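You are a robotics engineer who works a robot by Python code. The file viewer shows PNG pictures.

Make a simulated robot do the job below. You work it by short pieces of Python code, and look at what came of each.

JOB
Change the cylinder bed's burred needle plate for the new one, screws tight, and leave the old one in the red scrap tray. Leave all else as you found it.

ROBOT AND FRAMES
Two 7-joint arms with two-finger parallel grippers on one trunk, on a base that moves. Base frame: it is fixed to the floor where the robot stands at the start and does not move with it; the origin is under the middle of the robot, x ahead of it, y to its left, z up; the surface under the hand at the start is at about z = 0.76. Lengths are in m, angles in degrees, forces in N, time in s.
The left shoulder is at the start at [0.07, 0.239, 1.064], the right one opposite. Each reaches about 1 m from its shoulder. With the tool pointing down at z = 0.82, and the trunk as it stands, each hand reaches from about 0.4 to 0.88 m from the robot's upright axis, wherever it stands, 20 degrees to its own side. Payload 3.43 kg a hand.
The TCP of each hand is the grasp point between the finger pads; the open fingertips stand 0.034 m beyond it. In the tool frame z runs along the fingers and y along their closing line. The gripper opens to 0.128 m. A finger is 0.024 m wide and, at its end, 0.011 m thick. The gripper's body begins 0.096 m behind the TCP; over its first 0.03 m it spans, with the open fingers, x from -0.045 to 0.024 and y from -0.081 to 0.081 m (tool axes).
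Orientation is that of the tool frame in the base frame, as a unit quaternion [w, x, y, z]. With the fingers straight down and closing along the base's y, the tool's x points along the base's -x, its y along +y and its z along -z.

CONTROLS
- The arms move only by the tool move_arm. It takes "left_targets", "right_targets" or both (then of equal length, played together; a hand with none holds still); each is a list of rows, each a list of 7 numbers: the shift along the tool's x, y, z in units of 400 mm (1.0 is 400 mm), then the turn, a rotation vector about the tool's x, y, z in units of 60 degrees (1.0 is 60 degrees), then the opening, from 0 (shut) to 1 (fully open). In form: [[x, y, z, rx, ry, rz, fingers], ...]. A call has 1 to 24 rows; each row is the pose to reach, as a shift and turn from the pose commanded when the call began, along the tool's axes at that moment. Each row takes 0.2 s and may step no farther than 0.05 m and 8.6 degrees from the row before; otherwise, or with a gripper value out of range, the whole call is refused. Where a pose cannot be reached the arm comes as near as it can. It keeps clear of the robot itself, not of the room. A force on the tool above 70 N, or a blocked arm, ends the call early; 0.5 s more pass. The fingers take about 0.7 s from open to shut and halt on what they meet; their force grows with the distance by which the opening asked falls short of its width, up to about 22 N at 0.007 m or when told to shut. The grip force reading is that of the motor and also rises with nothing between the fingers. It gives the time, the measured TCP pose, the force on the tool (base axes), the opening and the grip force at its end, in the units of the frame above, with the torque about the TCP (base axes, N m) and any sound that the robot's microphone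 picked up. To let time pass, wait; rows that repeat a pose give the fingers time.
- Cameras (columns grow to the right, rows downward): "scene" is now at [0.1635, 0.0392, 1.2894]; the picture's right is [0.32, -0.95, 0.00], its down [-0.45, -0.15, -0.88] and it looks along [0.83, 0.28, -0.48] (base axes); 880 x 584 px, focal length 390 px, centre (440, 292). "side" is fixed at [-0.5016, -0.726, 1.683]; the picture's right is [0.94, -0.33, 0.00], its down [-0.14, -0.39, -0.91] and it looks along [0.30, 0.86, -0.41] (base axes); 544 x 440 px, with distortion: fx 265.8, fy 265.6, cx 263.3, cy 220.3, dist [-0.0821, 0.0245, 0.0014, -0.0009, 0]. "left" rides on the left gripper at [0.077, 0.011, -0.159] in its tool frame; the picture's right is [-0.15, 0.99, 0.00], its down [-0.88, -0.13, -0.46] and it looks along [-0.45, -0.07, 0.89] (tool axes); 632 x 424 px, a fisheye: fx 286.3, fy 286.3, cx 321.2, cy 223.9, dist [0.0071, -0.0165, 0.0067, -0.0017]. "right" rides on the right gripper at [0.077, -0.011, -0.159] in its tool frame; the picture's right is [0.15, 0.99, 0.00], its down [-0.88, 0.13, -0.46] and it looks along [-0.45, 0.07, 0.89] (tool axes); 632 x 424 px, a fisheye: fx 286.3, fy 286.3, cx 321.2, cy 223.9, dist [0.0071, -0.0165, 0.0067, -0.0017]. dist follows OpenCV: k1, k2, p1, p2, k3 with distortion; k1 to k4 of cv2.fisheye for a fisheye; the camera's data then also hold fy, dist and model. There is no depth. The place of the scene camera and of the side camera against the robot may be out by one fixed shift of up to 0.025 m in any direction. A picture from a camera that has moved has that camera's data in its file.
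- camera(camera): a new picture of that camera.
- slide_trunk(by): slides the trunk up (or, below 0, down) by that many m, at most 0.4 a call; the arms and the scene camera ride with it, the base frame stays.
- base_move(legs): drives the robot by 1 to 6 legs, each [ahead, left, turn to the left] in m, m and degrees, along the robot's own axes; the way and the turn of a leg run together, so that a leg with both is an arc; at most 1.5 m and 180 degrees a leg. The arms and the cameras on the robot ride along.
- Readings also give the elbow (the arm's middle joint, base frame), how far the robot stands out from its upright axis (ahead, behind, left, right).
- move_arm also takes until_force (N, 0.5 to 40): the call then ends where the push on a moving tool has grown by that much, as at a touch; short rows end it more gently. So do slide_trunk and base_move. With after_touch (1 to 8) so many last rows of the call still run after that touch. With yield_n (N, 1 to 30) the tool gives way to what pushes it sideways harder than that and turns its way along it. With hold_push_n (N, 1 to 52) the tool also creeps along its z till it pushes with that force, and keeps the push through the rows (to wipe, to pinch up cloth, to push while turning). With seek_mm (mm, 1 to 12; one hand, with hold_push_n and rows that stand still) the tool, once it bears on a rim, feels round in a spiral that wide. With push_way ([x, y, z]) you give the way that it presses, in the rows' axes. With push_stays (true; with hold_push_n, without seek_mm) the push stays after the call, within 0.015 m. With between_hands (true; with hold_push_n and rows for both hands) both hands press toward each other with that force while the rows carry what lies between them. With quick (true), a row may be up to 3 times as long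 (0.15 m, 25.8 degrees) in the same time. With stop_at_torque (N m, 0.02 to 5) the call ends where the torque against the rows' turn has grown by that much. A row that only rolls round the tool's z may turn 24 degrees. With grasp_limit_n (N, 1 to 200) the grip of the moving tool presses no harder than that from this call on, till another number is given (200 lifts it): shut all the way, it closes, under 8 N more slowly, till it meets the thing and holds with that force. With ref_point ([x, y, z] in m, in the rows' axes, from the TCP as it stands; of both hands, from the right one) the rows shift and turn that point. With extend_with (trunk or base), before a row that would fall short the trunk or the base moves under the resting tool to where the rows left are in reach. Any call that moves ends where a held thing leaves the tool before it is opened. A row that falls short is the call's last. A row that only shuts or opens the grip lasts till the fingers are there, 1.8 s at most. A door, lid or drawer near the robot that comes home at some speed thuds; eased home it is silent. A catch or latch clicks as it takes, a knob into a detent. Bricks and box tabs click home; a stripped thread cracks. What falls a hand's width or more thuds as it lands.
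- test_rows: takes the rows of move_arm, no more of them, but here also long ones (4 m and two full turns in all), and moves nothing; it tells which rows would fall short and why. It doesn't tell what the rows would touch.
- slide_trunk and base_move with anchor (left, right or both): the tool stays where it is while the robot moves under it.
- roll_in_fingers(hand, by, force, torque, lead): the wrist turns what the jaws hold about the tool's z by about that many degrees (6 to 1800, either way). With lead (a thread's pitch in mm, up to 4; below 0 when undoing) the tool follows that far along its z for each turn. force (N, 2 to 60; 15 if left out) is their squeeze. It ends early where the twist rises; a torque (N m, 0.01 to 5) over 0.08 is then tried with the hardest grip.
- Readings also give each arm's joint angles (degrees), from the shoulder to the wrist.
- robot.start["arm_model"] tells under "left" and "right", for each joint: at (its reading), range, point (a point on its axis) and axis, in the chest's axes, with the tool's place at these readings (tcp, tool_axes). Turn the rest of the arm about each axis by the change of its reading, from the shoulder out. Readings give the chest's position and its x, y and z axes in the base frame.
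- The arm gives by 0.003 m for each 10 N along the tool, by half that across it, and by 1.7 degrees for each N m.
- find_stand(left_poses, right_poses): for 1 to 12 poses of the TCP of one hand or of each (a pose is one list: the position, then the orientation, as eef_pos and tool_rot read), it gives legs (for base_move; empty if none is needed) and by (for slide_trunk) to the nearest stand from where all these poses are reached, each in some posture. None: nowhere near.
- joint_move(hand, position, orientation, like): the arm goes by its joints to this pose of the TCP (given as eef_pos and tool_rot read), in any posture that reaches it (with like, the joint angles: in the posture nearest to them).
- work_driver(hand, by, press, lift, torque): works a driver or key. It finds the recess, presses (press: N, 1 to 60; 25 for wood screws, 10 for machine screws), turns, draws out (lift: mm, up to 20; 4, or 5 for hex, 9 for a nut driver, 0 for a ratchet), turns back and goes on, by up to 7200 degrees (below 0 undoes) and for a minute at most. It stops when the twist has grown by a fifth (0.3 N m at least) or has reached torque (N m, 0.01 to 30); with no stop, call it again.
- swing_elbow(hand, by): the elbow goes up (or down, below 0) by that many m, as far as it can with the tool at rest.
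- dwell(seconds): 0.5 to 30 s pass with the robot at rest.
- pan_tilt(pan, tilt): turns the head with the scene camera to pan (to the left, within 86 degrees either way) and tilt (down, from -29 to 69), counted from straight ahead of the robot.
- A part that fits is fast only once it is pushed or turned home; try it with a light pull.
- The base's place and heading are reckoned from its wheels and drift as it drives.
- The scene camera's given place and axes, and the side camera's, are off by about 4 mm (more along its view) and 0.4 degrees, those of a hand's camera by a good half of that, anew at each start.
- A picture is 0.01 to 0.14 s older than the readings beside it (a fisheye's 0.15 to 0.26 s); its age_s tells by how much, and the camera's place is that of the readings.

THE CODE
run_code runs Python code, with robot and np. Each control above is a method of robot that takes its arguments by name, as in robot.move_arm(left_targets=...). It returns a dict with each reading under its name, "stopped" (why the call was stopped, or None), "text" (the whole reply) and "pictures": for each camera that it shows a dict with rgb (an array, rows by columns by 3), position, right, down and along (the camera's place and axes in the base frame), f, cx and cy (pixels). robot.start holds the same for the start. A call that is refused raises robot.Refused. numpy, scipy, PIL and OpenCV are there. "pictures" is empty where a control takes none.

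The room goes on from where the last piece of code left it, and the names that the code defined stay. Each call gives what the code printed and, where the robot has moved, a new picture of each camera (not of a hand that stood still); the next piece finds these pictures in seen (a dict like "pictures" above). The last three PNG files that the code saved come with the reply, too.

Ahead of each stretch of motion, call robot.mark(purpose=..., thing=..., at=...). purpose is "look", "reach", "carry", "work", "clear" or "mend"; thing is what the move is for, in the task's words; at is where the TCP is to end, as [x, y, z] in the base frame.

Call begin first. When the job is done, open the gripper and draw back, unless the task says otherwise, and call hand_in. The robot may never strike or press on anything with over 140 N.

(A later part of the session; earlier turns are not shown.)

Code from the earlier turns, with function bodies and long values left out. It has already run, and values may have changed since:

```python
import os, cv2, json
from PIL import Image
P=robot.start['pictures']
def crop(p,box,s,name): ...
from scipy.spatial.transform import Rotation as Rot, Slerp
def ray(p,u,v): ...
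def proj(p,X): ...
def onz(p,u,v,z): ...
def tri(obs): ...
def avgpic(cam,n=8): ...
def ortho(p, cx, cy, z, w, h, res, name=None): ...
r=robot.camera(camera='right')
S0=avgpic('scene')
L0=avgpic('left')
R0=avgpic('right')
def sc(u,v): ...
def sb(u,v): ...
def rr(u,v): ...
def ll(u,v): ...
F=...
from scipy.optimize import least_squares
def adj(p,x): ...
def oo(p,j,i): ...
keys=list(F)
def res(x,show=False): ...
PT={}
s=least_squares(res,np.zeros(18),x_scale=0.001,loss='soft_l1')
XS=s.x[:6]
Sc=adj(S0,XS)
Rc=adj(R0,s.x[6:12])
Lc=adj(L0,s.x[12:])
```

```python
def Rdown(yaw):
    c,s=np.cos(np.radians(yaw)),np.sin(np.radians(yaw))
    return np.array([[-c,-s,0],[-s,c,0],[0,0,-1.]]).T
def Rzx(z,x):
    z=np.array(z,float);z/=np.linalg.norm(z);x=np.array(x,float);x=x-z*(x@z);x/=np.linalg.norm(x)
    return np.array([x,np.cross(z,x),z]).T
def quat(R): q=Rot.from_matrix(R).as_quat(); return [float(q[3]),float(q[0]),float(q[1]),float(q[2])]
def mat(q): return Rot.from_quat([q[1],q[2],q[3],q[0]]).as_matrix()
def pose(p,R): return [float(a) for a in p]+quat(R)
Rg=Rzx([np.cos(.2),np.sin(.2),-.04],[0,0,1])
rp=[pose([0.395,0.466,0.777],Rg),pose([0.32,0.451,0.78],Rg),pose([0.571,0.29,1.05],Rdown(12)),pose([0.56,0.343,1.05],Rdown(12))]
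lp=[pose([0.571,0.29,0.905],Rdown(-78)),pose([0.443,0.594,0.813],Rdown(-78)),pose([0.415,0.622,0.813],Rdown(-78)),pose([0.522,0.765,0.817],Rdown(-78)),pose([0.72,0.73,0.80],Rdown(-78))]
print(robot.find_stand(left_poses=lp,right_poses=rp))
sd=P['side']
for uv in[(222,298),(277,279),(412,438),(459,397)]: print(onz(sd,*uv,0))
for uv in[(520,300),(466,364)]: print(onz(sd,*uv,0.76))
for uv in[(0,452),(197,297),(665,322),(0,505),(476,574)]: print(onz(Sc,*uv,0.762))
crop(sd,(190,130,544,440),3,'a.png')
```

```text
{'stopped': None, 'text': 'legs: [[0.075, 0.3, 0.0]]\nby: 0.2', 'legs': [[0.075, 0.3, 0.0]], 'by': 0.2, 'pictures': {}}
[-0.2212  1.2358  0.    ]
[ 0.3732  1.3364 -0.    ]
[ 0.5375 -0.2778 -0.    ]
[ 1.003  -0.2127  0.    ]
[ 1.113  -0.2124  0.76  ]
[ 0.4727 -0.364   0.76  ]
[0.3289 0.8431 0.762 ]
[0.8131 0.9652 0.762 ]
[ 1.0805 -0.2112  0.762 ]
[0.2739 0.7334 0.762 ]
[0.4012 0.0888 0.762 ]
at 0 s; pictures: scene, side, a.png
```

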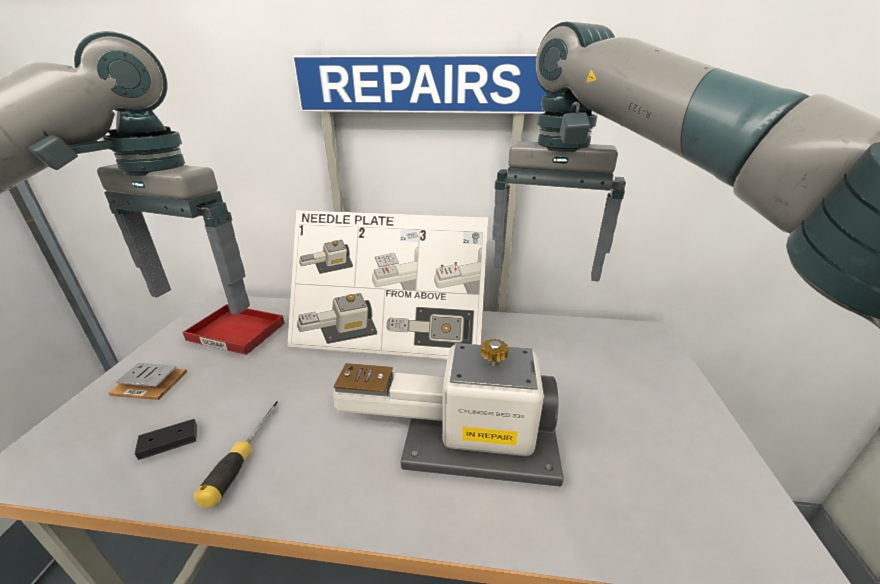

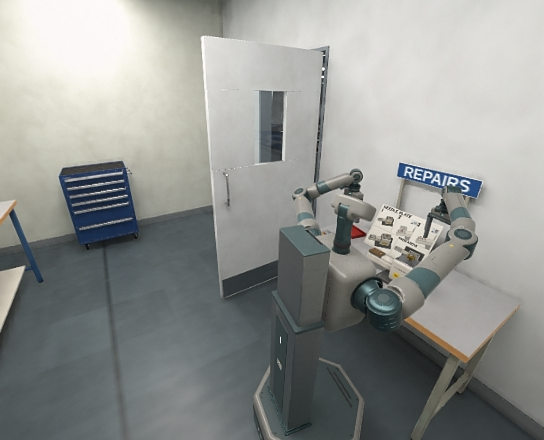

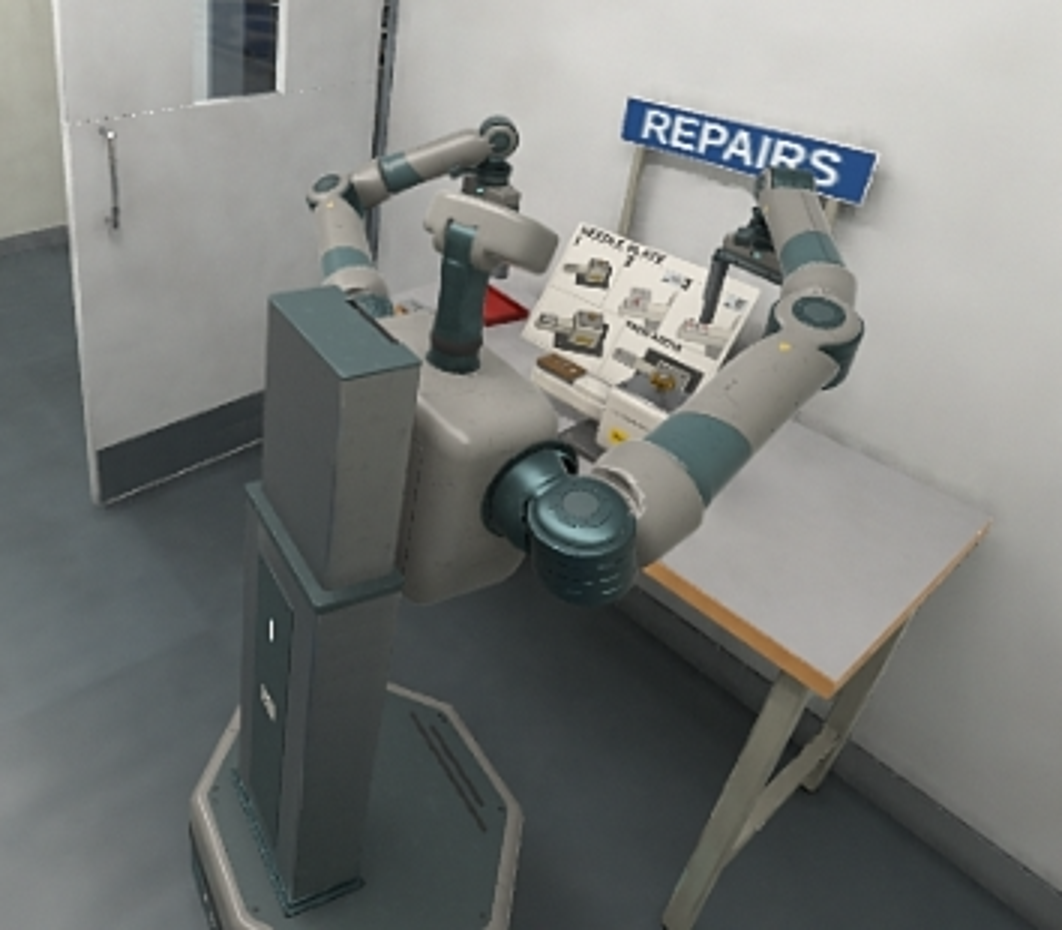

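```python
AM=robot.start['arm_model']
def rotm(a,t):
    K=np.array([[0,-a[2],a[1]],[a[2],0,-a[0]],[-a[1],a[0],0]]); return np.eye(3)+np.sin(t)*K+(1-np.cos(t))*K@K
for h in('left','right'):
    m=AM[h]; m['A']=np.array([np.array(a)/np.linalg.norm(a) for a in m['axis']]); m['P']=np.array(m['point']); m['lo'],m['hi']=np.array(m['range']).T
def fk(h,q):
    m=AM[h];R=np.eye(3);t=np.zeros(3);pts=[];ax=[]
    for i in range(7):
        pts.append(R@m['P'][i]+t);ax.append(R@m['A'][i])
        Ri=rotm(m['A'][i],np.radians(q[i]-m['at'][i])); t=t+R@(m['P'][i]-Ri@m['P'][i]); R=R@Ri
    return R@np.array(m['tcp'])+t, R@np.array(m['tool_axes']).T, np.array(pts), np.array(ax)
def ik(h,p,R,q0,it=60,k=0.3):
    m=AM[h];q=np.array(q0,float);mid=(m['lo']+m['hi'])/2;half=(m['hi']-m['lo'])/2
    for i in range(it):
        pp,RR,pts,ax=fk(h,q)
        e=np.r_[p-pp,0.3*Rot.from_matrix(R@RR.T).as_rotvec()]
        J=np.r_[np.cross(ax,pp-pts).T,0.3*ax.T]
        Ji=J.T@np.linalg.inv(J@J.T+1e-4*np.eye(6))
        g=-((q-mid)/half)**5*(k if i<it-8 else 0)
        dq=np.degrees(Ji@e+(np.eye(7)-Ji@J)@g); dq*=min(1,20/max(np.abs(dq).max(),1e-9))
        q=np.clip(q+dq,m['lo'],m['hi'])
    return q,np.linalg.norm(e),pts
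def tochest(st,p,R):
    Rb=Rot.from_euler('z',st[2],degrees=True).as_matrix(); c=np.array([st[0],st[1],st[3]])+Rb@[0.01,0.002,0]
    return Rb.T@(np.array(p)-c),Rb.T@R,c,Rb
rng=np.random.default_rng(0)
def sols(h,st,ps,n=10):
    p,R,c,Rb=tochest(st,ps[:3],mat(ps[3:]));m=AM[h];out=[]
    for i in range(n):
        q0=m['at'] if i==0 else rng.uniform(m['lo'],m['hi'])
        q,e,pts=ik(h,p,R,q0)
        if e<1e-3 and not any(np.abs(q-o[1]).max()<40 for o in out): out.append((round(min((q-m['lo']).min(),(m['hi']-q).min())),q.round(),(Rb@pts[3]+c).round(2),i))
    return sorted(out,key=lambda o:-o[0])
for st in[(-0.03,0.36,12,1.22),(-0.05,0.42,12,1.18),(0.0,0.33,12,1.26)]:
    print('STAND',st)
    for h,pp in(('right',rp),('left',lp)):
        for ps in pp: print(h,ps[:3],sols(h,st,ps,8)[:2])
```

```text
STAND (-0.03, 0.36, 12, 1.22)
right [0.395, 0.466, 0.777] [(32, array([ -7.,   9., -61., 106., -87., -62., -96.]), array([0.07, 0.1 , 0.79]), 7), (27, array([-15.,   4., -50., 106.,  87.,  50.,  84.]), array([0.01, 0.12, 0.8 ]), 4)]
right [0.32, 0.451, 0.78] []
right [0.571, 0.29, 1.05] [(29, array([ 104.,   40., -100.,  109.,  -80.,   86., -113.]), array([ 0.48, -0.03,  1.3 ]), 0), (27, array([103.,  40., -97., 109., 100., -88.,  68.]), array([ 0.48, -0.04,  1.29]), 4)]
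right [0.56, 0.343, 1.05] [(30, array([ 105.,   33., -100.,  107.,  -79.,   85., -108.]), array([0.49, 0.01, 1.31]), 0)]
left [0.571, 0.29, 0.905] [(13, array([ 84., -10., -95.,  71.,  86., -84.,  -9.]), array([0.42, 0.59, 1.18]), 0), (1, array([ 85., -10., -96.,  71., -93.,  84., 171.]), array([0.42, 0.59, 1.18]), 2)]
left [0.443, 0.594, 0.813] [(31, array([ 73.,  34., -97., 113.,  71., -81.,  -8.]), array([0.3 , 0.89, 1.11]), 0), (6, array([  59.,   34.,  -78.,  113., -115.,   94.,  166.]), array([0.27, 0.88, 1.04]), 7)]
left [0.415, 0.622, 0.813] [(26, array([ 72.,  39., -96., 118.,  69., -81.,  -9.]), array([0.27, 0.92, 1.11]), 0), (6, array([  57.,   39.,  -77.,  118., -116.,   94.,  166.]), array([0.24, 0.91, 1.04]), 7)]
left [0.522, 0.765, 0.817] [(36, array([ 72.,  44., -89.,  94.,  77., -79., -40.]), array([0.24, 0.94, 1.12]), 0), (32, array([  70.,   44.,  -86.,   94., -105.,   81.,  140.]), array([0.24, 0.94, 1.11]), 7)]
left [0.72, 0.73, 0.8] [(26, array([ 73.,   9., -77.,  28.,  74., -80., -72.]), array([0.39, 0.73, 1.1 ]), 0), (8, array([ 76., -15.,  93.,  28.,  91.,  76.,  76.]), array([0.41, 0.62, 1.12]), 5)]
STAND (-0.05, 0.42, 12, 1.18)
right [0.395, 0.466, 0.777] [(26, array([-15.,  11., -48., 118.,  97.,  50.,  76.]), array([-0.  ,  0.12,  0.76]), 2), (26, array([ -15.,   12.,  -49.,  118.,  -83.,  -51., -104.]), array([0.  , 0.12, 0.76]), 4)]
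right [0.32, 0.451, 0.78] [(23, array([-20.,  16., -56., 121.,  89.,  57.,  80.]), array([-0.03,  0.09,  0.78]), 1), (23, array([ -14.,   19.,  -64.,  121.,  -88.,  -66., -100.]), array([0.01, 0.07, 0.77]), 5)]
right [0.571, 0.29, 1.05] [(25, array([ 108.,   46., -100.,  106.,  -77.,   90., -121.]), array([ 0.43, -0.02,  1.28]), 0), (24, array([107.,  47., -98., 106., 103., -91.,  59.]), array([ 0.43, -0.02,  1.27]), 6)]
right [0.56, 0.343, 1.05] [(26, array([ 109.,   40., -100.,  106.,  -76.,   89., -116.]), array([0.45, 0.02, 1.29]), 0), (25, array([107.,  40., -98., 106., 104., -90.,  65.]), array([0.45, 0.02, 1.28]), 2)]
left [0.571, 0.29, 0.905] [(3, array([ 87., -20., -92.,  56.,  89., -87., -14.]), array([0.39, 0.58, 1.16]), 0), (3, array([ 89., -20., -97.,  56., -87.,  84., 166.]), array([0.39, 0.58, 1.17]), 1)]
left [0.443, 0.594, 0.813] [(33, array([ 80.,  26., -99., 111.,  77., -81.,  -3.]), array([0.33, 0.91, 1.11]), 0)]
left [0.415, 0.622, 0.813] [(27, array([ 79.,  31., -99., 117.,  75., -81.,  -2.]), array([0.3 , 0.94, 1.11]), 0)]
left [0.522, 0.765, 0.817] [(34, array([ 78.,  38., -92.,  95.,  80., -81., -33.]), array([0.27, 0.98, 1.11]), 0)]
left [0.72, 0.73, 0.8] [(22, array([ 76.,   3., -78.,  24.,  74., -82., -69.]), array([0.39, 0.75, 1.09]), 0), (22, array([ 79.,   3., -90.,  24., -94.,  80., 111.]), array([0.39, 0.75, 1.1 ]), 2)]
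STAND (0.0, 0.33, 12, 1.26)
right [0.395, 0.466, 0.777] [(30, array([ -3.,   7., -70.,  96., -89., -71., -89.]), array([0.12, 0.09, 0.83]), 2), (27, array([-10.,   4., -61.,  96.,  85.,  61.,  92.]), array([0.07, 0.1 , 0.83]), 3)]
right [0.32, 0.451, 0.78] [(30, array([-13.,   7., -69.,  98., -99., -70., -88.]), array([0.04, 0.07, 0.84]), 3), (26, array([-22.,   3., -58.,  98.,  73.,  59.,  95.]), array([-0.01,  0.09,  0.85]), 4)]
right [0.571, 0.29, 1.05] [(31, array([ 100.,   37., -100.,  113.,  -84.,   84., -105.]), array([ 0.52, -0.04,  1.32]), 0)]
right [0.56, 0.343, 1.05] [(33, array([ 101.,   30., -100.,  111.,  -83.,   82., -101.]), array([0.54, 0.01, 1.33]), 0)]
left [0.571, 0.29, 0.905] [(18, array([ 80.,  -5., -97.,  80.,  82., -83.,  -4.]), array([0.45, 0.6 , 1.19]), 0)]
left [0.443, 0.594, 0.813] [(28, array([ 66.,  39., -95., 116.,  65., -81., -11.]), array([0.29, 0.89, 1.12]), 0), (11, array([  49.,   38.,  -72.,  116., -122.,   95.,  161.]), array([0.25, 0.87, 1.04]), 5)]
left [0.415, 0.622, 0.813] [(24, array([ 64.,  44., -94., 120.,  63., -81., -12.]), array([0.26, 0.91, 1.12]), 0), (12, array([  46.,   43.,  -70.,  120., -122.,   95.,  160.]), array([0.21, 0.89, 1.04]), 4)]
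left [0.522, 0.765, 0.817] [(38, array([ 66.,  48., -86.,  95.,  73., -77., -42.]), array([0.24, 0.93, 1.14]), 0), (34, array([  61.,   48.,  -80.,   95., -110.,   81.,  137.]), array([0.23, 0.93, 1.12]), 4)]
left [0.72, 0.73, 0.8] [(35, array([ 69.,  16., -78.,  37.,  74., -77., -69.]), array([0.39, 0.75, 1.12]), 0), (35, array([ 73.,  16., -92.,  37., -94.,  73., 112.]), array([0.4 , 0.75, 1.14]), 1)]
at 0 s; pictures: none, as the robot has not moved
```

```python
def show(r,hs=('left','right')):
    print('t',r['time'],'stopped:',r['stopped'])
    for h in hs:
        if h+'_eef_pos' in r: print(h,r[h+'_eef_pos'],r[h+'_tool_rot'],'F',r[h+'_force'],'T',r[h+'_wrist_torque'],'w',r[h+'_width'],'g',r[h+'_grip_force'],'q',r[h+'_joint angles'])
    ex={k:v for k,v in r.items() if k not in robot.start and k!='pictures'}
    if ex: print(ex)
robot.mark(purpose='reach',thing='screwdriver',at=[0.395,0.466,0.777])
r=robot.slide_trunk(by=0.185); print(r['stopped'])
r=robot.base_move(legs=[[0.015,0.329,12.3]]); print(r['stopped'])
r=robot.pan_tilt(pan=5,tilt=56); print(r['text']); last=r
```

```text
None
None
time: 7.2
left_eef_pos: [0.3449, 0.9356, 1.2339]
left_tool_rot: [-0.001, -0.107, 0.994, 0.0]
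left_force: [-0.4, 0.1, 0.6]
left_wrist_torque: [0.02, -0.01, -0.02]
left_width: 0.128
left_grip_force: 0.0
left_joint angles: [117.1, 72.6, -87.9, 102.1, 104.7, -115.3, 32.9]
left_elbow: [0.0466, 1.009, 1.3191]
right_eef_pos: [0.6471, 0.5525, 1.2492]
right_tool_rot: [-0.001, -0.107, 0.994, -0.001]
right_force: [-0.6, 0.8, 0.3]
right_wrist_torque: [0.0, 0.01, 0.0]
right_width: 0.1281
right_grip_force: 0.1
right_joint angles: [107.8, -5.1, -81.1, 44.4, -82.4, 107.4, -127.9]
right_elbow: [0.4759, 0.2769, 1.3809]
trunk travel left (down, up): [-0.728, 0.212]
robot x, y, heading: [-0.0223, 0.3387, 12.3]
stands out: [0.755, 0.299, 0.713, 0.302]
chest position: [-0.0193, 0.3432, 1.2488]
chest axes: [[0.977, 0.213, -0.0041], [-0.213, 0.977, -0.0023], [0.0035, 0.0032, 1.0]]
head pan, tilt: [5.1, 56.1]
at 7 s; pictures: scene, right, left, side
```

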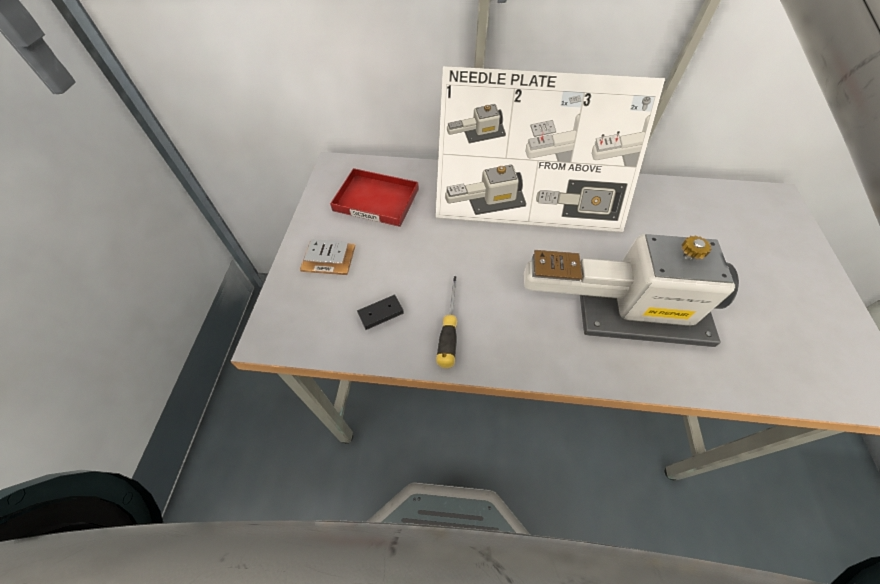

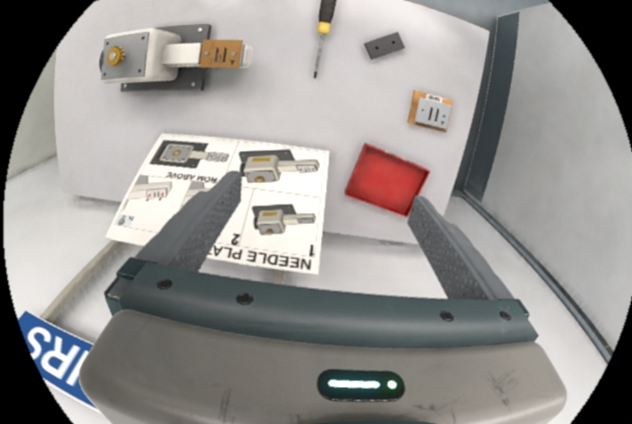

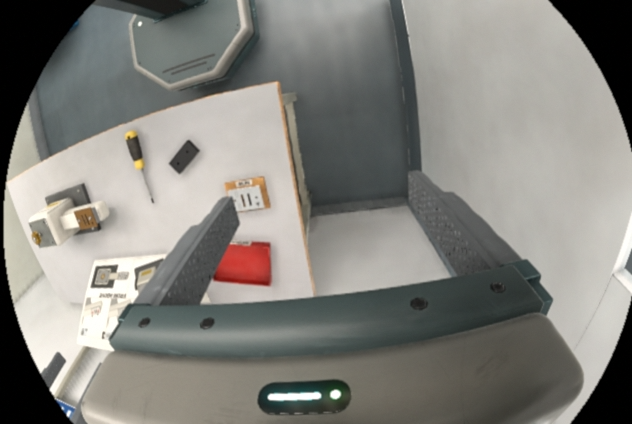

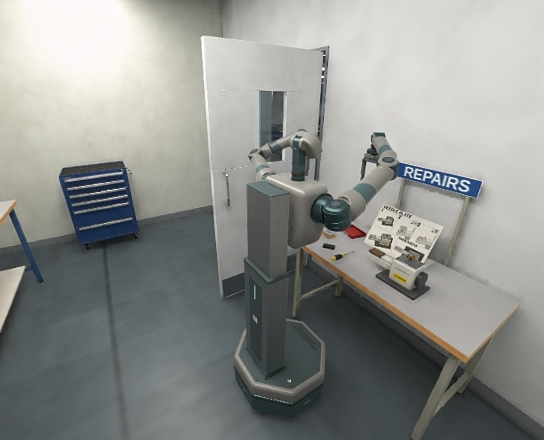

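```python
S1=avgpic('scene');L1=avgpic('left');R1=avgpic('right')
def tagp(p,r,h): p['tcp']=np.array(r[h+'_eef_pos']);p['R']=mat(r[h+'_tool_rot']);p['h']=h
tagp(L0,robot.start,'left');tagp(R0,robot.start,'right');tagp(L1,last,'left');tagp(R1,last,'right')
def orth_m(p,cx,cy,z,w,h,res,pts=()):
    im=ortho(p,cx,cy,z,w,h,res).copy();ny,nx=im.shape[:2]
    for X in pts:
        Y=p['position']+(np.array(X)-p['position'])*(z-p['position'][2])/(X[2]-p['position'][2])
        j=nx/2-(Y[1]-cy)/res;i=ny/2-(Y[0]-cx)/res
        cv2.drawMarker(im,(int(round(j)),int(round(i))),(0,255,0),cv2.MARKER_CROSS,8,1)
    return im
for p,n in((S1,'a.png'),(L1,'b.png'),(R1,'c.png')):
    Image.fromarray(orth_m(p,0.5,0.5,0.78,0.72,0.34,0.0005,PT.values())).save(n)
def chest(r): return np.array(r['chest position']),np.array(r['chest axes']).T
def ikw(h,p,R,q0,k=0.3):
    c,Rb=chest(last); q,e,pts=ik(h,Rb.T@(np.array(p)-c),Rb.T@R,q0,k=k); return q,e,pts@Rb.T+c
def fkw(h,q):
    c,Rb=chest(last);p,R,pts,ax=fk(h,q); return Rb@p+c,Rb@R,pts@Rb.T+c
pre=np.array([0.385,0.464,0.86])
q,e,pts=ikw('right',pre,Rg,[-3,7,-70,96,-89,-71,-89]);print(q,e)
for t in np.linspace(0,1,9):
    p,R,pts=fkw('right',np.array(last['right_joint angles'])*(1-t)+q*t);print(p,R[:,2],pts[3],pts[5])
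```

```text
[  -4.6996    7.4777  -65.0902  112.5508  -82.658   -67.2291 -106.0064] 2.3783534032416147e-16
[0.6421 0.5497 1.2532] [ 0.0021  0.0021 -1.    ] [0.4743 0.275  1.3835] [0.6416 0.5492 1.4892]
[0.6288 0.6382 1.1204] [-0.0844  0.3099 -0.947 ] [0.4986 0.2682 1.283 ] [0.6488 0.565  1.3439]
[0.5789 0.7128 1.0271] [-0.1865  0.6096 -0.7705] [0.4983 0.2559 1.1797] [0.623 0.569 1.209]
[0.5183 0.7622 0.9783] [-0.2204  0.8484 -0.4812] [0.4735 0.2382 1.0799] [0.5703 0.562  1.0919]
[0.4703 0.7775 0.9633] [-0.1179  0.9822 -0.1457] [0.4257 0.2154 0.9898] [0.4981 0.5457 0.9977]
[0.4456 0.7531 0.9605] [0.1347 0.9818 0.1339] [0.3578 0.1882 0.9148] [0.4139 0.5214 0.9289]
[0.4377 0.6886 0.9473] [0.4797 0.8375 0.2616] [0.2741 0.1575 0.8596] [0.3245 0.4909 0.8856]
[0.4258 0.5887 0.9121] [0.8033 0.5635 0.1927] [0.1799 0.1245 0.8276] [0.2362 0.4557 0.8666]
[0.385 0.464 0.86 ] [ 0.9793  0.1985 -0.04  ] [0.0811 0.0904 0.8208] [0.1539 0.4171 0.8694]
at 7 s; pictures: a.png, b.png, c.png
```

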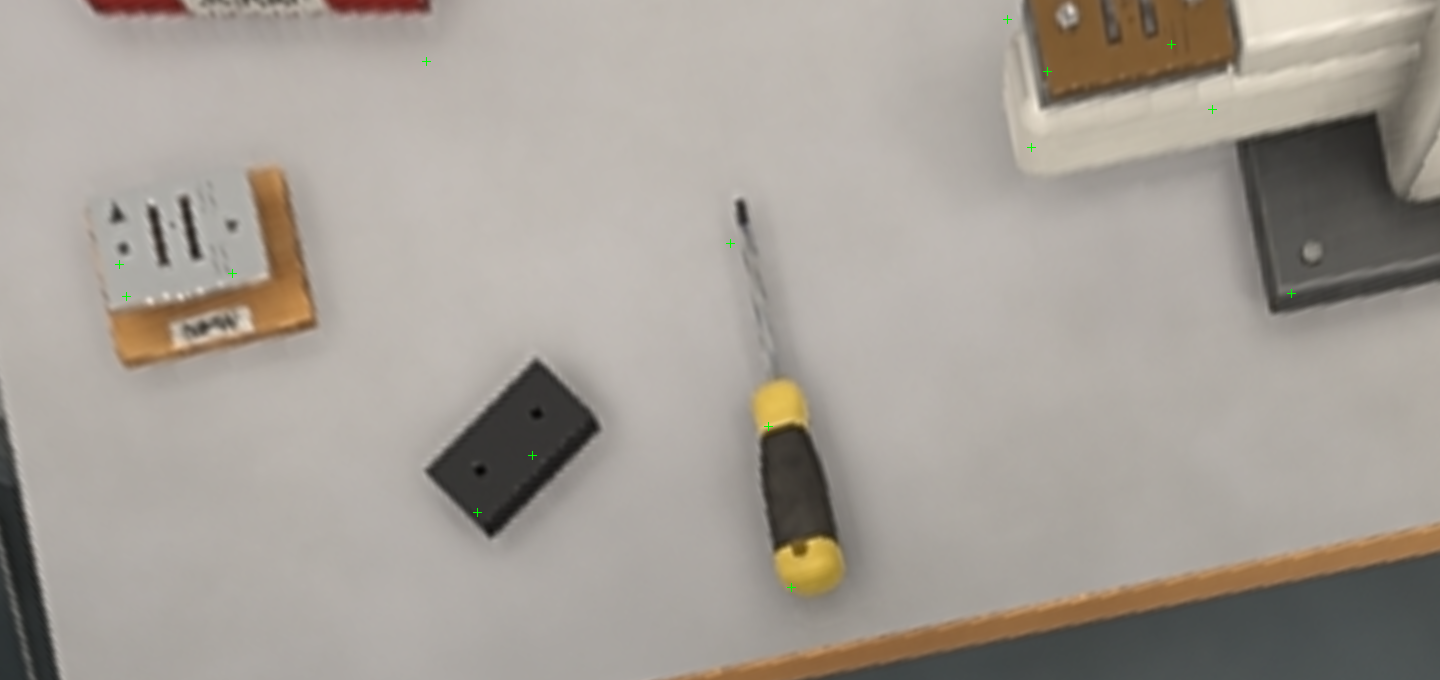

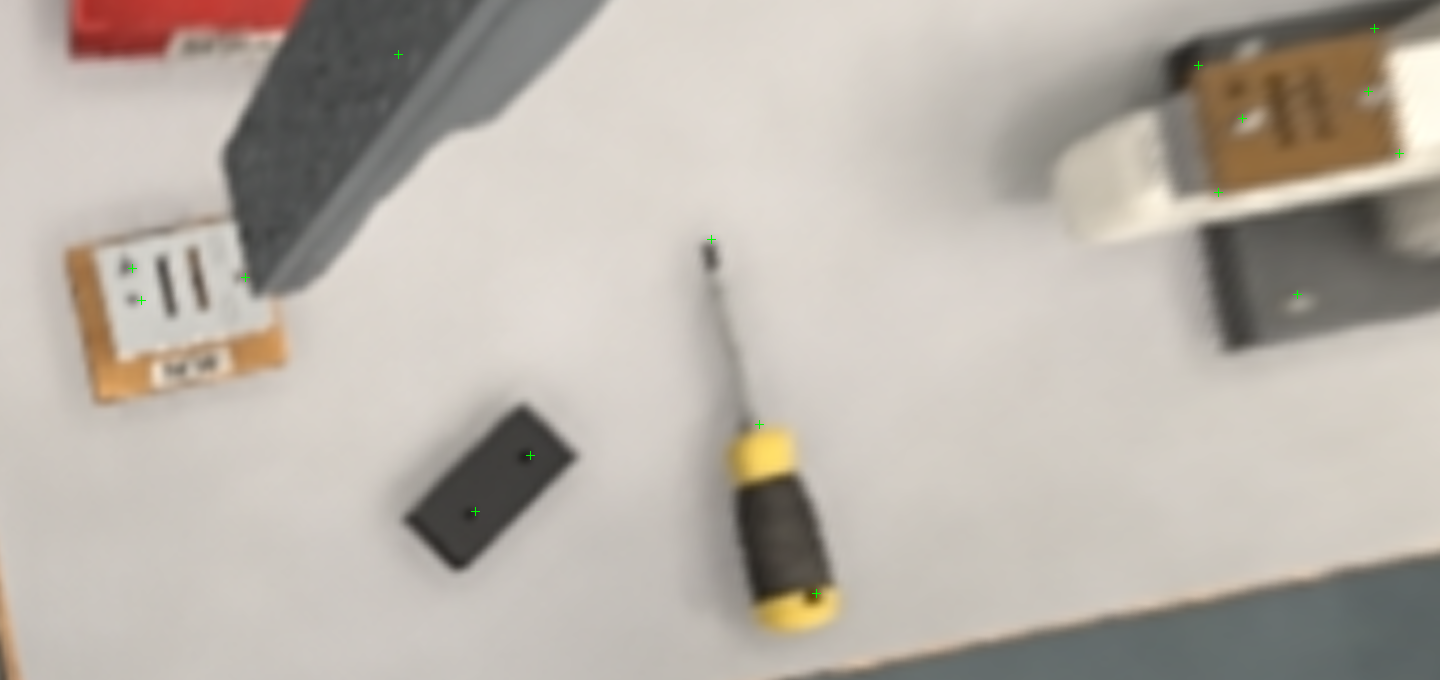

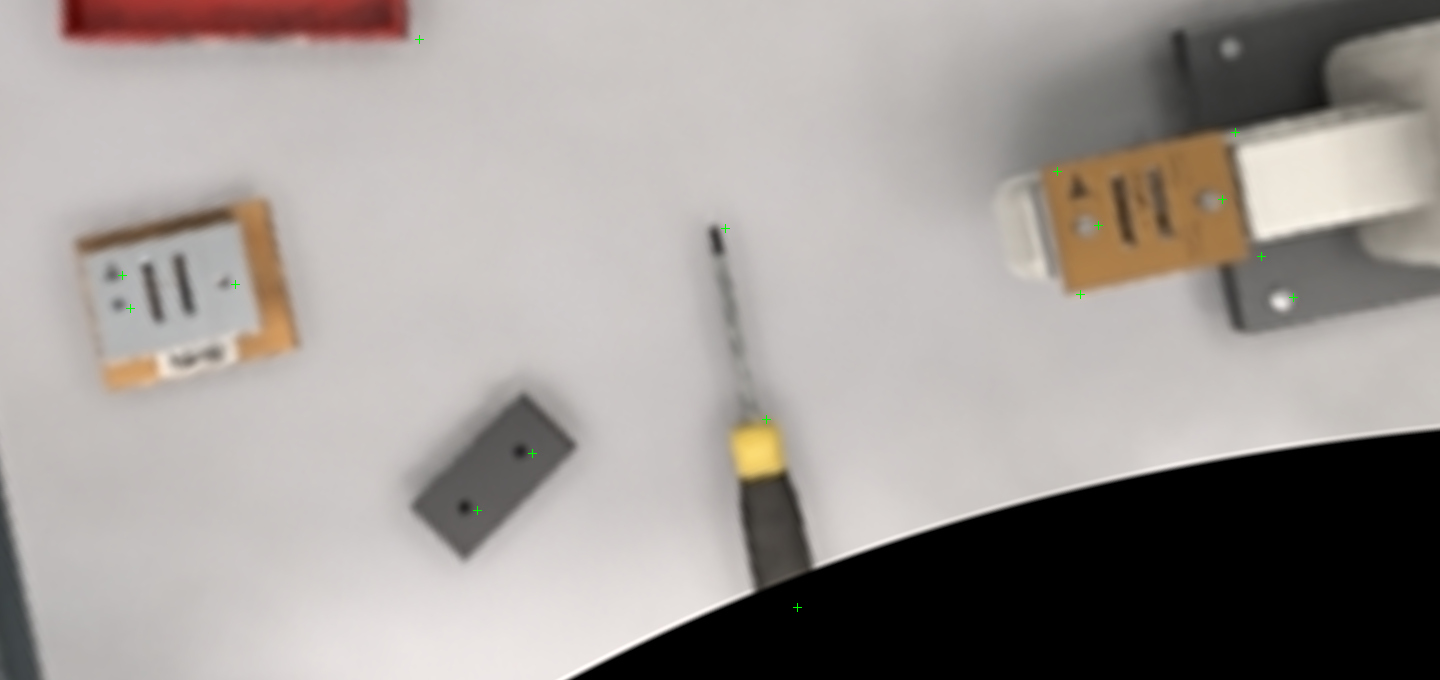

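```python
from scipy.ndimage import gaussian_filter1d
WID={'left':1.0,'right':1.0}
def cur(h): return np.array(last[h+'_eef_pos']),mat(last[h+'_tool_rot'])
def dense(h,wps,vs=0.04,va=7.8,blend=1.0,start=None):
    # wps: (p,R,opening in m or None[,step m])
    p,R=start if start is not None else cur(h);w=WID[h];Ps=[p];Qs=[Rot.from_matrix(R).as_quat()];Ws=[w]
    for wp in wps:
        p2=np.array(wp[0],float);R2=R if wp[1] is None else wp[1];w2=w if len(wp)<3 or wp[2] is None else wp[2]/0.128
        v=wp[3] if len(wp)>3 else vs
        rv=Rot.from_matrix(R.T@R2).as_rotvec()
        n=max(int(np.ceil(20*max(np.linalg.norm(p2-p)/v,np.degrees(np.linalg.norm(rv))/va,abs(w2-w)/0.3))),10)
        for t in np.arange(1,n+1)/n:
            Ps.append(p+(p2-p)*t);q=Rot.from_matrix(R@Rot.from_rotvec(rv*t).as_matrix()).as_quat()
            Qs.append(q if q@Qs[-1]>0 else -q);Ws.append(w+(w2-w)*t)
        p,R,w=p2,R2,w2
    A=np.c_[Ps,Qs,Ws]
    if blend>0:
        k=int(20*blend);A=np.r_[np.repeat(A[:1],k,0),A,np.repeat(A[-1:],k,0)]
        A=gaussian_filter1d(A,k/2,axis=0,mode='nearest',truncate=2)
    return A
def sample(A,n=None):
    n=n or int(np.ceil((len(A)-1)/20));t=np.arange(1,n+1)/n*(len(A)-1)
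    B=np.array([np.interp(t,np.arange(len(A)),A[:,j]) for j in range(8)]).T
    return [(b[:3],Rot.from_quat(b[3:7]).as_matrix(),float(np.clip(b[7],0,1))) for b in B]
def torows(p0,R0,seq): return [[float(a) for a in np.r_[R0.T@(p-p0)/0.4,np.degrees(Rot.from_matrix(R0.T@R).as_rotvec())/60,w]] for p,R,w in seq]
def go(left=None,right=None,test=False,blend=1.0,quiet=False,**kw):
    global last
    D={h:dense(h,w,blend=blend) for h,w in(('left',left),('right',right)) if w}
    n=max(int(np.ceil((len(A)-1)/20)) for A in D.values())
    if test:
        r=robot.test_rows(**{h+'_targets':torows(*cur(h),sample(A,min(n,24))) for h,A in D.items()});print(n,'rows:',r['text']);return r
    SQ={h:sample(A,n) for h,A in D.items()};base={h:cur(h) for h in D}
    for i in range(0,n,24):
        r=robot.move_arm(**{h+'_targets':torows(*base[h],SQ[h][i:i+24]) for h in D},**kw);last=r
        for h in D: e=SQ[h][i:i+24][-1];base[h]=e[:2];WID[h]=e[2]
        if r['stopped']:break
    if not quiet: show(r,list(D))
    return r
def simj(h,wps,q0=None,start=None,k=0.05,every=3):
    q=np.array(last[h+'_joint angles'] if q0 is None else q0);sq=sample(dense(h,wps,start=start))
    for i,(p,R,w) in enumerate(sq):
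        q,e,pts=ikw(h,p,R,q,k=k)
        if i%every==0 or i==len(sq)-1: print(i,p.round(3),q.round(),round(e,4),'elb',pts[3].round(2),'wr',pts[5].round(2))
    return q
qpre=q
_,Rmid,_=fkw('right',(np.array(last['right_joint angles'])+qpre)/2)
pre=np.array([0.385,0.466,0.84])
wr=[([0.44,0.60,1.0],Rmid,0.1),(pre,Rg,0.07)]
simj('right',wr); go(right=wr,test=True);
```

```text
0 [0.644 0.553 1.245] [ 111.   -5.  -92.   44.  -71.  101. -129.] 0.0 elb [0.47 0.27 1.4 ] wr [0.65 0.55 1.48]
3 [0.593 0.565 1.184] [ 104.   10.  -89.   74.  -66.   79. -110.] 0.0 elb [0.51 0.17 1.35] wr [0.62 0.48 1.4 ]
6 [0.538 0.578 1.118] [ 88.  21. -81.  95. -76.  57. -97.] 0.0 elb [0.52 0.09 1.24] wr [0.58 0.42 1.29]
9 [0.483 0.59  1.052] [ 69.  26. -78. 108. -92.  34. -88.] 0.0 elb [0.5  0.04 1.11] wr [0.52 0.38 1.15]
12 [0.438 0.594 0.993] [  45.   26.  -70.  112. -109.   18.  -85.] 0.0 elb [0.41 0.03 0.97] wr [0.45 0.36 1.02]
15 [0.426 0.567 0.96 ] [  11.   14.  -42.  117. -122.   26.  -88.] 0.0 elb [0.21 0.06 0.84] wr [0.37 0.34 0.95]
18 [0.415 0.539 0.927] [ -10.    2.  -31.  117. -122.   19.  -96.] 0.0 elb [0.05 0.12 0.82] wr [0.3  0.34 0.89]
21 [0.404 0.512 0.894] [ -21.   -6.  -30.  115. -113.    4. -104.] 0.0 elb [-0.04  0.15  0.84] wr [0.23 0.36 0.86]
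24 [0.392 0.484 0.862] [ -14.    4.  -50.  111.  -92.  -38. -109.] 0.0 elb [0.01 0.1  0.83] wr [0.17 0.39 0.85]
27 [0.385 0.466 0.84 ] [  -8.    6.  -61.  109.  -86.  -62. -103.] 0.0 elb [0.05 0.1  0.82] wr [0.15 0.42 0.85]
28 rows: right hand would fall short: row 20, 21, 22, 23, 24 (row 20: the arm would meet the robot's body; short by 0.016 m and 9.0 degrees; another posture of the arm reaches the last pose; with extend_with the robot looks for a place from which the rows are in reach)
at 7 s; pictures: scene, side
```

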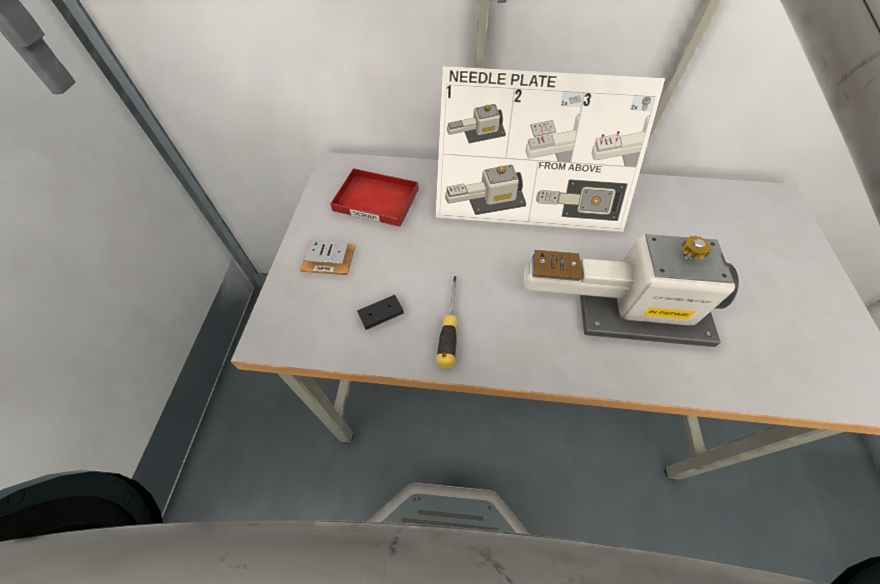

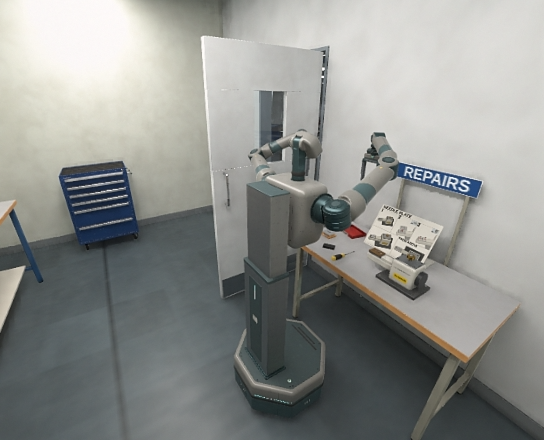

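```python
q0=np.array(last['right_joint angles'])
qpre,e,_=ikw('right',pre,Rg,[-3,7,-70,96,-89,-71,-89]);print(qpre)
def jpath(q0,q1,ex,n=8,h='right'):
    out=[]
    for t in np.linspace(0,1,n+1)[1:]:
        s=t+np.array(ex)*t*(1-t); p,R,pts=fkw(h,q0+(q1-q0)*s); out.append((p,R,None))
    return out
for ex in([0]*7,[0,0,0,0.6,0,0.7,0],[0,0.5,-0.5,1,0,0.3,0]):
    w=jpath(q0,qpre,ex);w[-1]=(pre,Rg,0.07);print(ex,np.array([a[0] for a in w]).round(2).tolist());go(right=w+[([0.395,0.468,0.777],Rg)],test=True)
qpre2,e,_=ikw('right',pre,Rg,[-10,4,-61,96,85,61,92]);print(qpre2)
w=jpath(q0,qpre2,[0]*7);w[-1]=(pre,Rg,0.07);print(np.array([a[0] for a in w]).round(2).tolist());go(right=w+[([0.395,0.468,0.777],Rg)],test=True);
```

```text
[  -4.6867    7.5347  -65.1322  109.1818  -84.0783  -66.885  -102.316 ]
[0, 0, 0, 0, 0, 0, 0] [[0.63, 0.64, 1.12], [0.59, 0.71, 1.02], [0.53, 0.76, 0.97], [0.48, 0.78, 0.95], [0.46, 0.75, 0.94], [0.45, 0.69, 0.93], [0.43, 0.59, 0.89], [0.38, 0.47, 0.84]]
32 rows: right hand would fall short: row 23 (row 23: joint 3, 7 at its end (1 is at the shoulder); short by 0.027 m and 213.0 degrees; another posture of the arm reaches the last pose; with extend_with the robot looks for a place from which the rows are in reach)
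[0, 0, 0, 0.6, 0, 0.7, 0] [[0.62, 0.69, 1.14], [0.57, 0.78, 1.1], [0.52, 0.81, 1.1], [0.5, 0.77, 1.1], [0.5, 0.7, 1.06], [0.49, 0.62, 1.0], [0.45, 0.54, 0.92], [0.38, 0.47, 0.84]]
33 rows: right hand would fall short: row 23 (row 23: joint 3, 7 at its end (1 is at the shoulder); short by 0.029 m and 212.0 degrees; another posture of the arm reaches the last pose; with extend_with the robot looks for a place from which the rows are in reach)
[0, 0.5, -0.5, 1, 0, 0.3, 0] [[0.6, 0.66, 1.12], [0.52, 0.74, 1.06], [0.44, 0.78, 1.05], [0.4, 0.77, 1.06], [0.4, 0.73, 1.06], [0.42, 0.65, 1.02], [0.42, 0.57, 0.94], [0.38, 0.47, 0.84]]
33 rows: right hand would fall short: row 23 (row 23: joint 3, 7 at its end (1 is at the shoulder); short by 0.03 m and 213.0 degrees; another posture of the arm reaches the last pose; with extend_with the robot looks for a place from which the rows are in reach)
[ -9.1552   5.1976 -59.8073 109.1304  92.977   60.693   77.1881]
[[0.53, 0.6, 1.14], [0.41, 0.62, 1.12], [0.35, 0.61, 1.14], [0.35, 0.58, 1.17], [0.4, 0.55, 1.15], [0.44, 0.51, 1.08], [0.45, 0.48, 0.96], [0.38, 0.47, 0.84]]
50 rows: right hand would fall short: row 14, 16, 17, 18, 19, 20, 21, 22, 23, 24 (row 14: joint 6 at its end (1 is at the shoulder); short by 0.021 m and 319.0 degrees; another posture of the arm reaches the last pose; with extend_with the robot looks for a place from which the rows are in reach)
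at 7 s; pictures: scene, side
```

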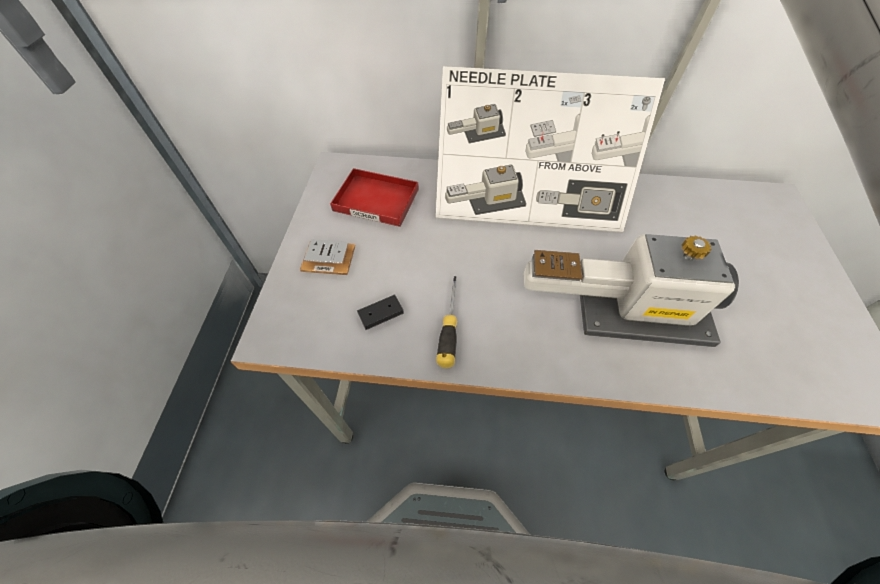

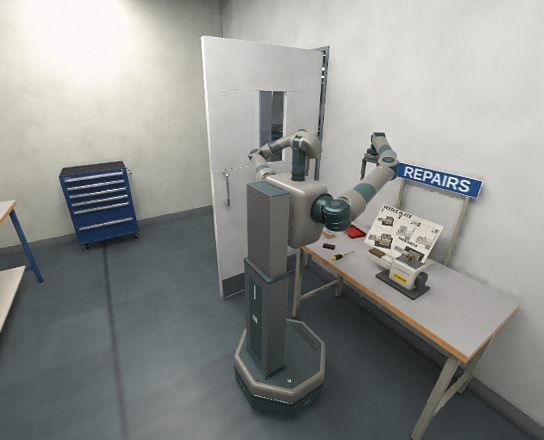

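```python
def torows(p0,R0,seq):
    out=[];prev=np.zeros(3)
    for p,R,w in seq:
        rv=np.degrees(Rot.from_matrix(R0.T@R).as_rotvec());n=np.linalg.norm(rv)
        if n>1:
            alt=rv*(n-360)/n
            if np.linalg.norm(alt-prev)<np.linalg.norm(rv-prev): rv=alt
        prev=rv;out.append([float(a) for a in np.r_[R0.T@(p-p0)/0.4,rv/60,w]])
    return out
for ex in([0]*7,[0,0,0,0.6,0,0.7,0],[0,0,0,0.8,0,0,0]):
  for shrink in(1,0.6,0.3):
    w=jpath(q0,qpre,ex);w[-1]=(pre,Rg,0.07)
    w=[(np.array([a[0][0],(0.5525+(0.466-0.5525)*(i+1)/8)*(1-shrink)+shrink*a[0][1],a[0][2]]),a[1],a[2]) for i,a in enumerate(w)]
    print(ex,shrink);go(right=w+[([0.395,0.468,0.777],Rg)],test=True)
```

```text
[0, 0, 0, 0, 0, 0, 0] 1
32 rows: every row is in reach
[0, 0, 0, 0, 0, 0, 0] 0.6
31 rows: every row is in reach
[0, 0, 0, 0, 0, 0, 0] 0.3
31 rows: right hand would fall short: row 19, 20, 21, 22, 23, 24 (row 19: the arm would meet the robot's body; short by 0.01 m and 5.0 degrees; another posture of the arm reaches the last pose; with extend_with the robot looks for a place from which the rows are in reach)
[0, 0, 0, 0.6, 0, 0.7, 0] 1
33 rows: every row is in reach
[0, 0, 0, 0.6, 0, 0.7, 0] 0.6
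32 rows: every row is in reach
[0, 0, 0, 0.6, 0, 0.7, 0] 0.3
32 rows: every row is in reach
[0, 0, 0, 0.8, 0, 0, 0] 1
34 rows: every row is in reach
[0, 0, 0, 0.8, 0, 0, 0] 0.6
33 rows: every row is in reach
[0, 0, 0, 0.8, 0, 0, 0] 0.3
32 rows: right hand would fall short: row 19, 20, 21, 22, 23, 24 (row 19: the arm would meet the robot's body; short by 0.007 m and 3.0 degrees; another posture of the arm reaches the last pose; with extend_with the robot looks for a place from which the rows are in reach)
at 7 s; pictures: scene, side
```

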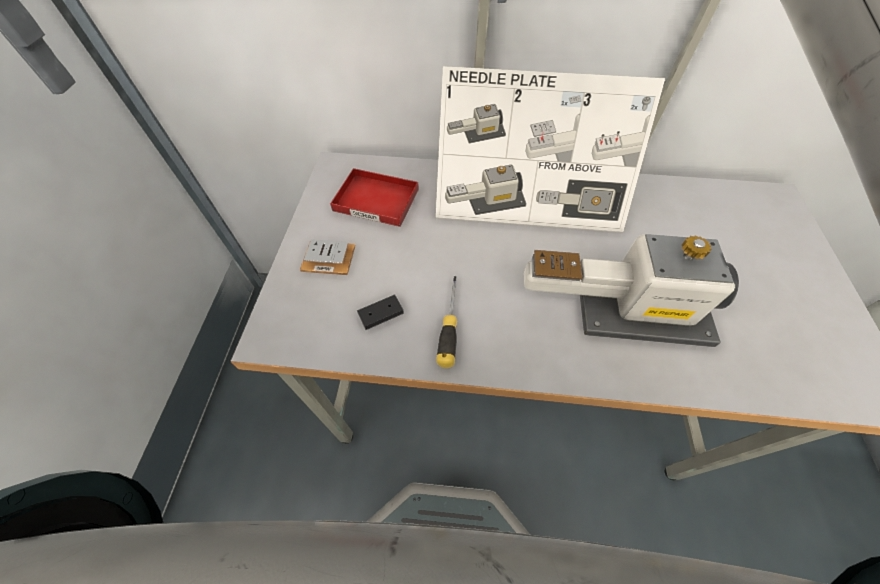

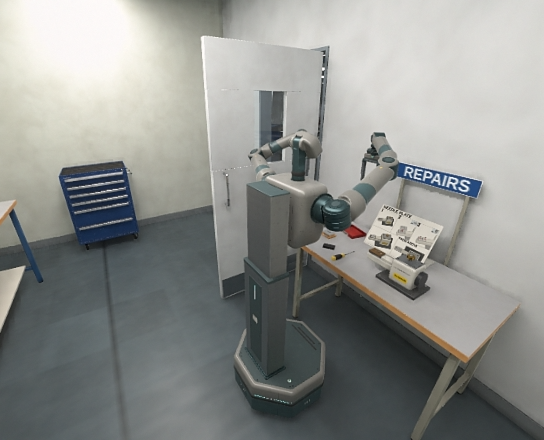

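```python
ex=[0,0,0,0.6,0,0.7,0];shrink=0.6
w=jpath(q0,qpre,ex);w[-1]=(pre,Rg,0.07)
w=[(np.array([a[0][0],(0.5525+(0.466-0.5525)*(i+1)/8)*(1-shrink)+shrink*a[0][1],a[0][2]]),a[1],a[2]) for i,a in enumerate(w)]
w[-1]=(np.array([0.388,0.467,0.83]),Rg,0.07)
WDOWN=w
robot.mark(purpose='reach',thing='screwdriver',at=[0.395,0.468,0.777])
go(right=w); print(last['right_elbow'],last['chest position'])
def snap(h,n=8):
    p=avgpic(h,n)
    if h!='scene': tagp(p,last,h)
    p['r']={k:v for k,v in last.items() if k not in('pictures','text')}
    return p
R2=snap('right');S2=snap('scene');L2=snap('left')
crop(R2,(180,100,460,350),4,'a.png')
```

```text
t 15.4 stopped: None
right [0.3869, 0.4666, 0.8302] [-0.068, 0.715, 0.072, 0.692] F [0.4, -0.7, 0.3] T [-0.01, -0.01, 0.0] w 0.07 g 0.1 q [-19.8, -2.6, -46.2, 107.8, -97.6, -43.9, -99.8]
{"right joints allow a turn about the tool's z of": [270.0, -10.0]}
[-0.035, 0.1341, 0.8383] [-0.0213, 0.343, 1.2475]
at 15 s; pictures: scene, right, side, a.png
```

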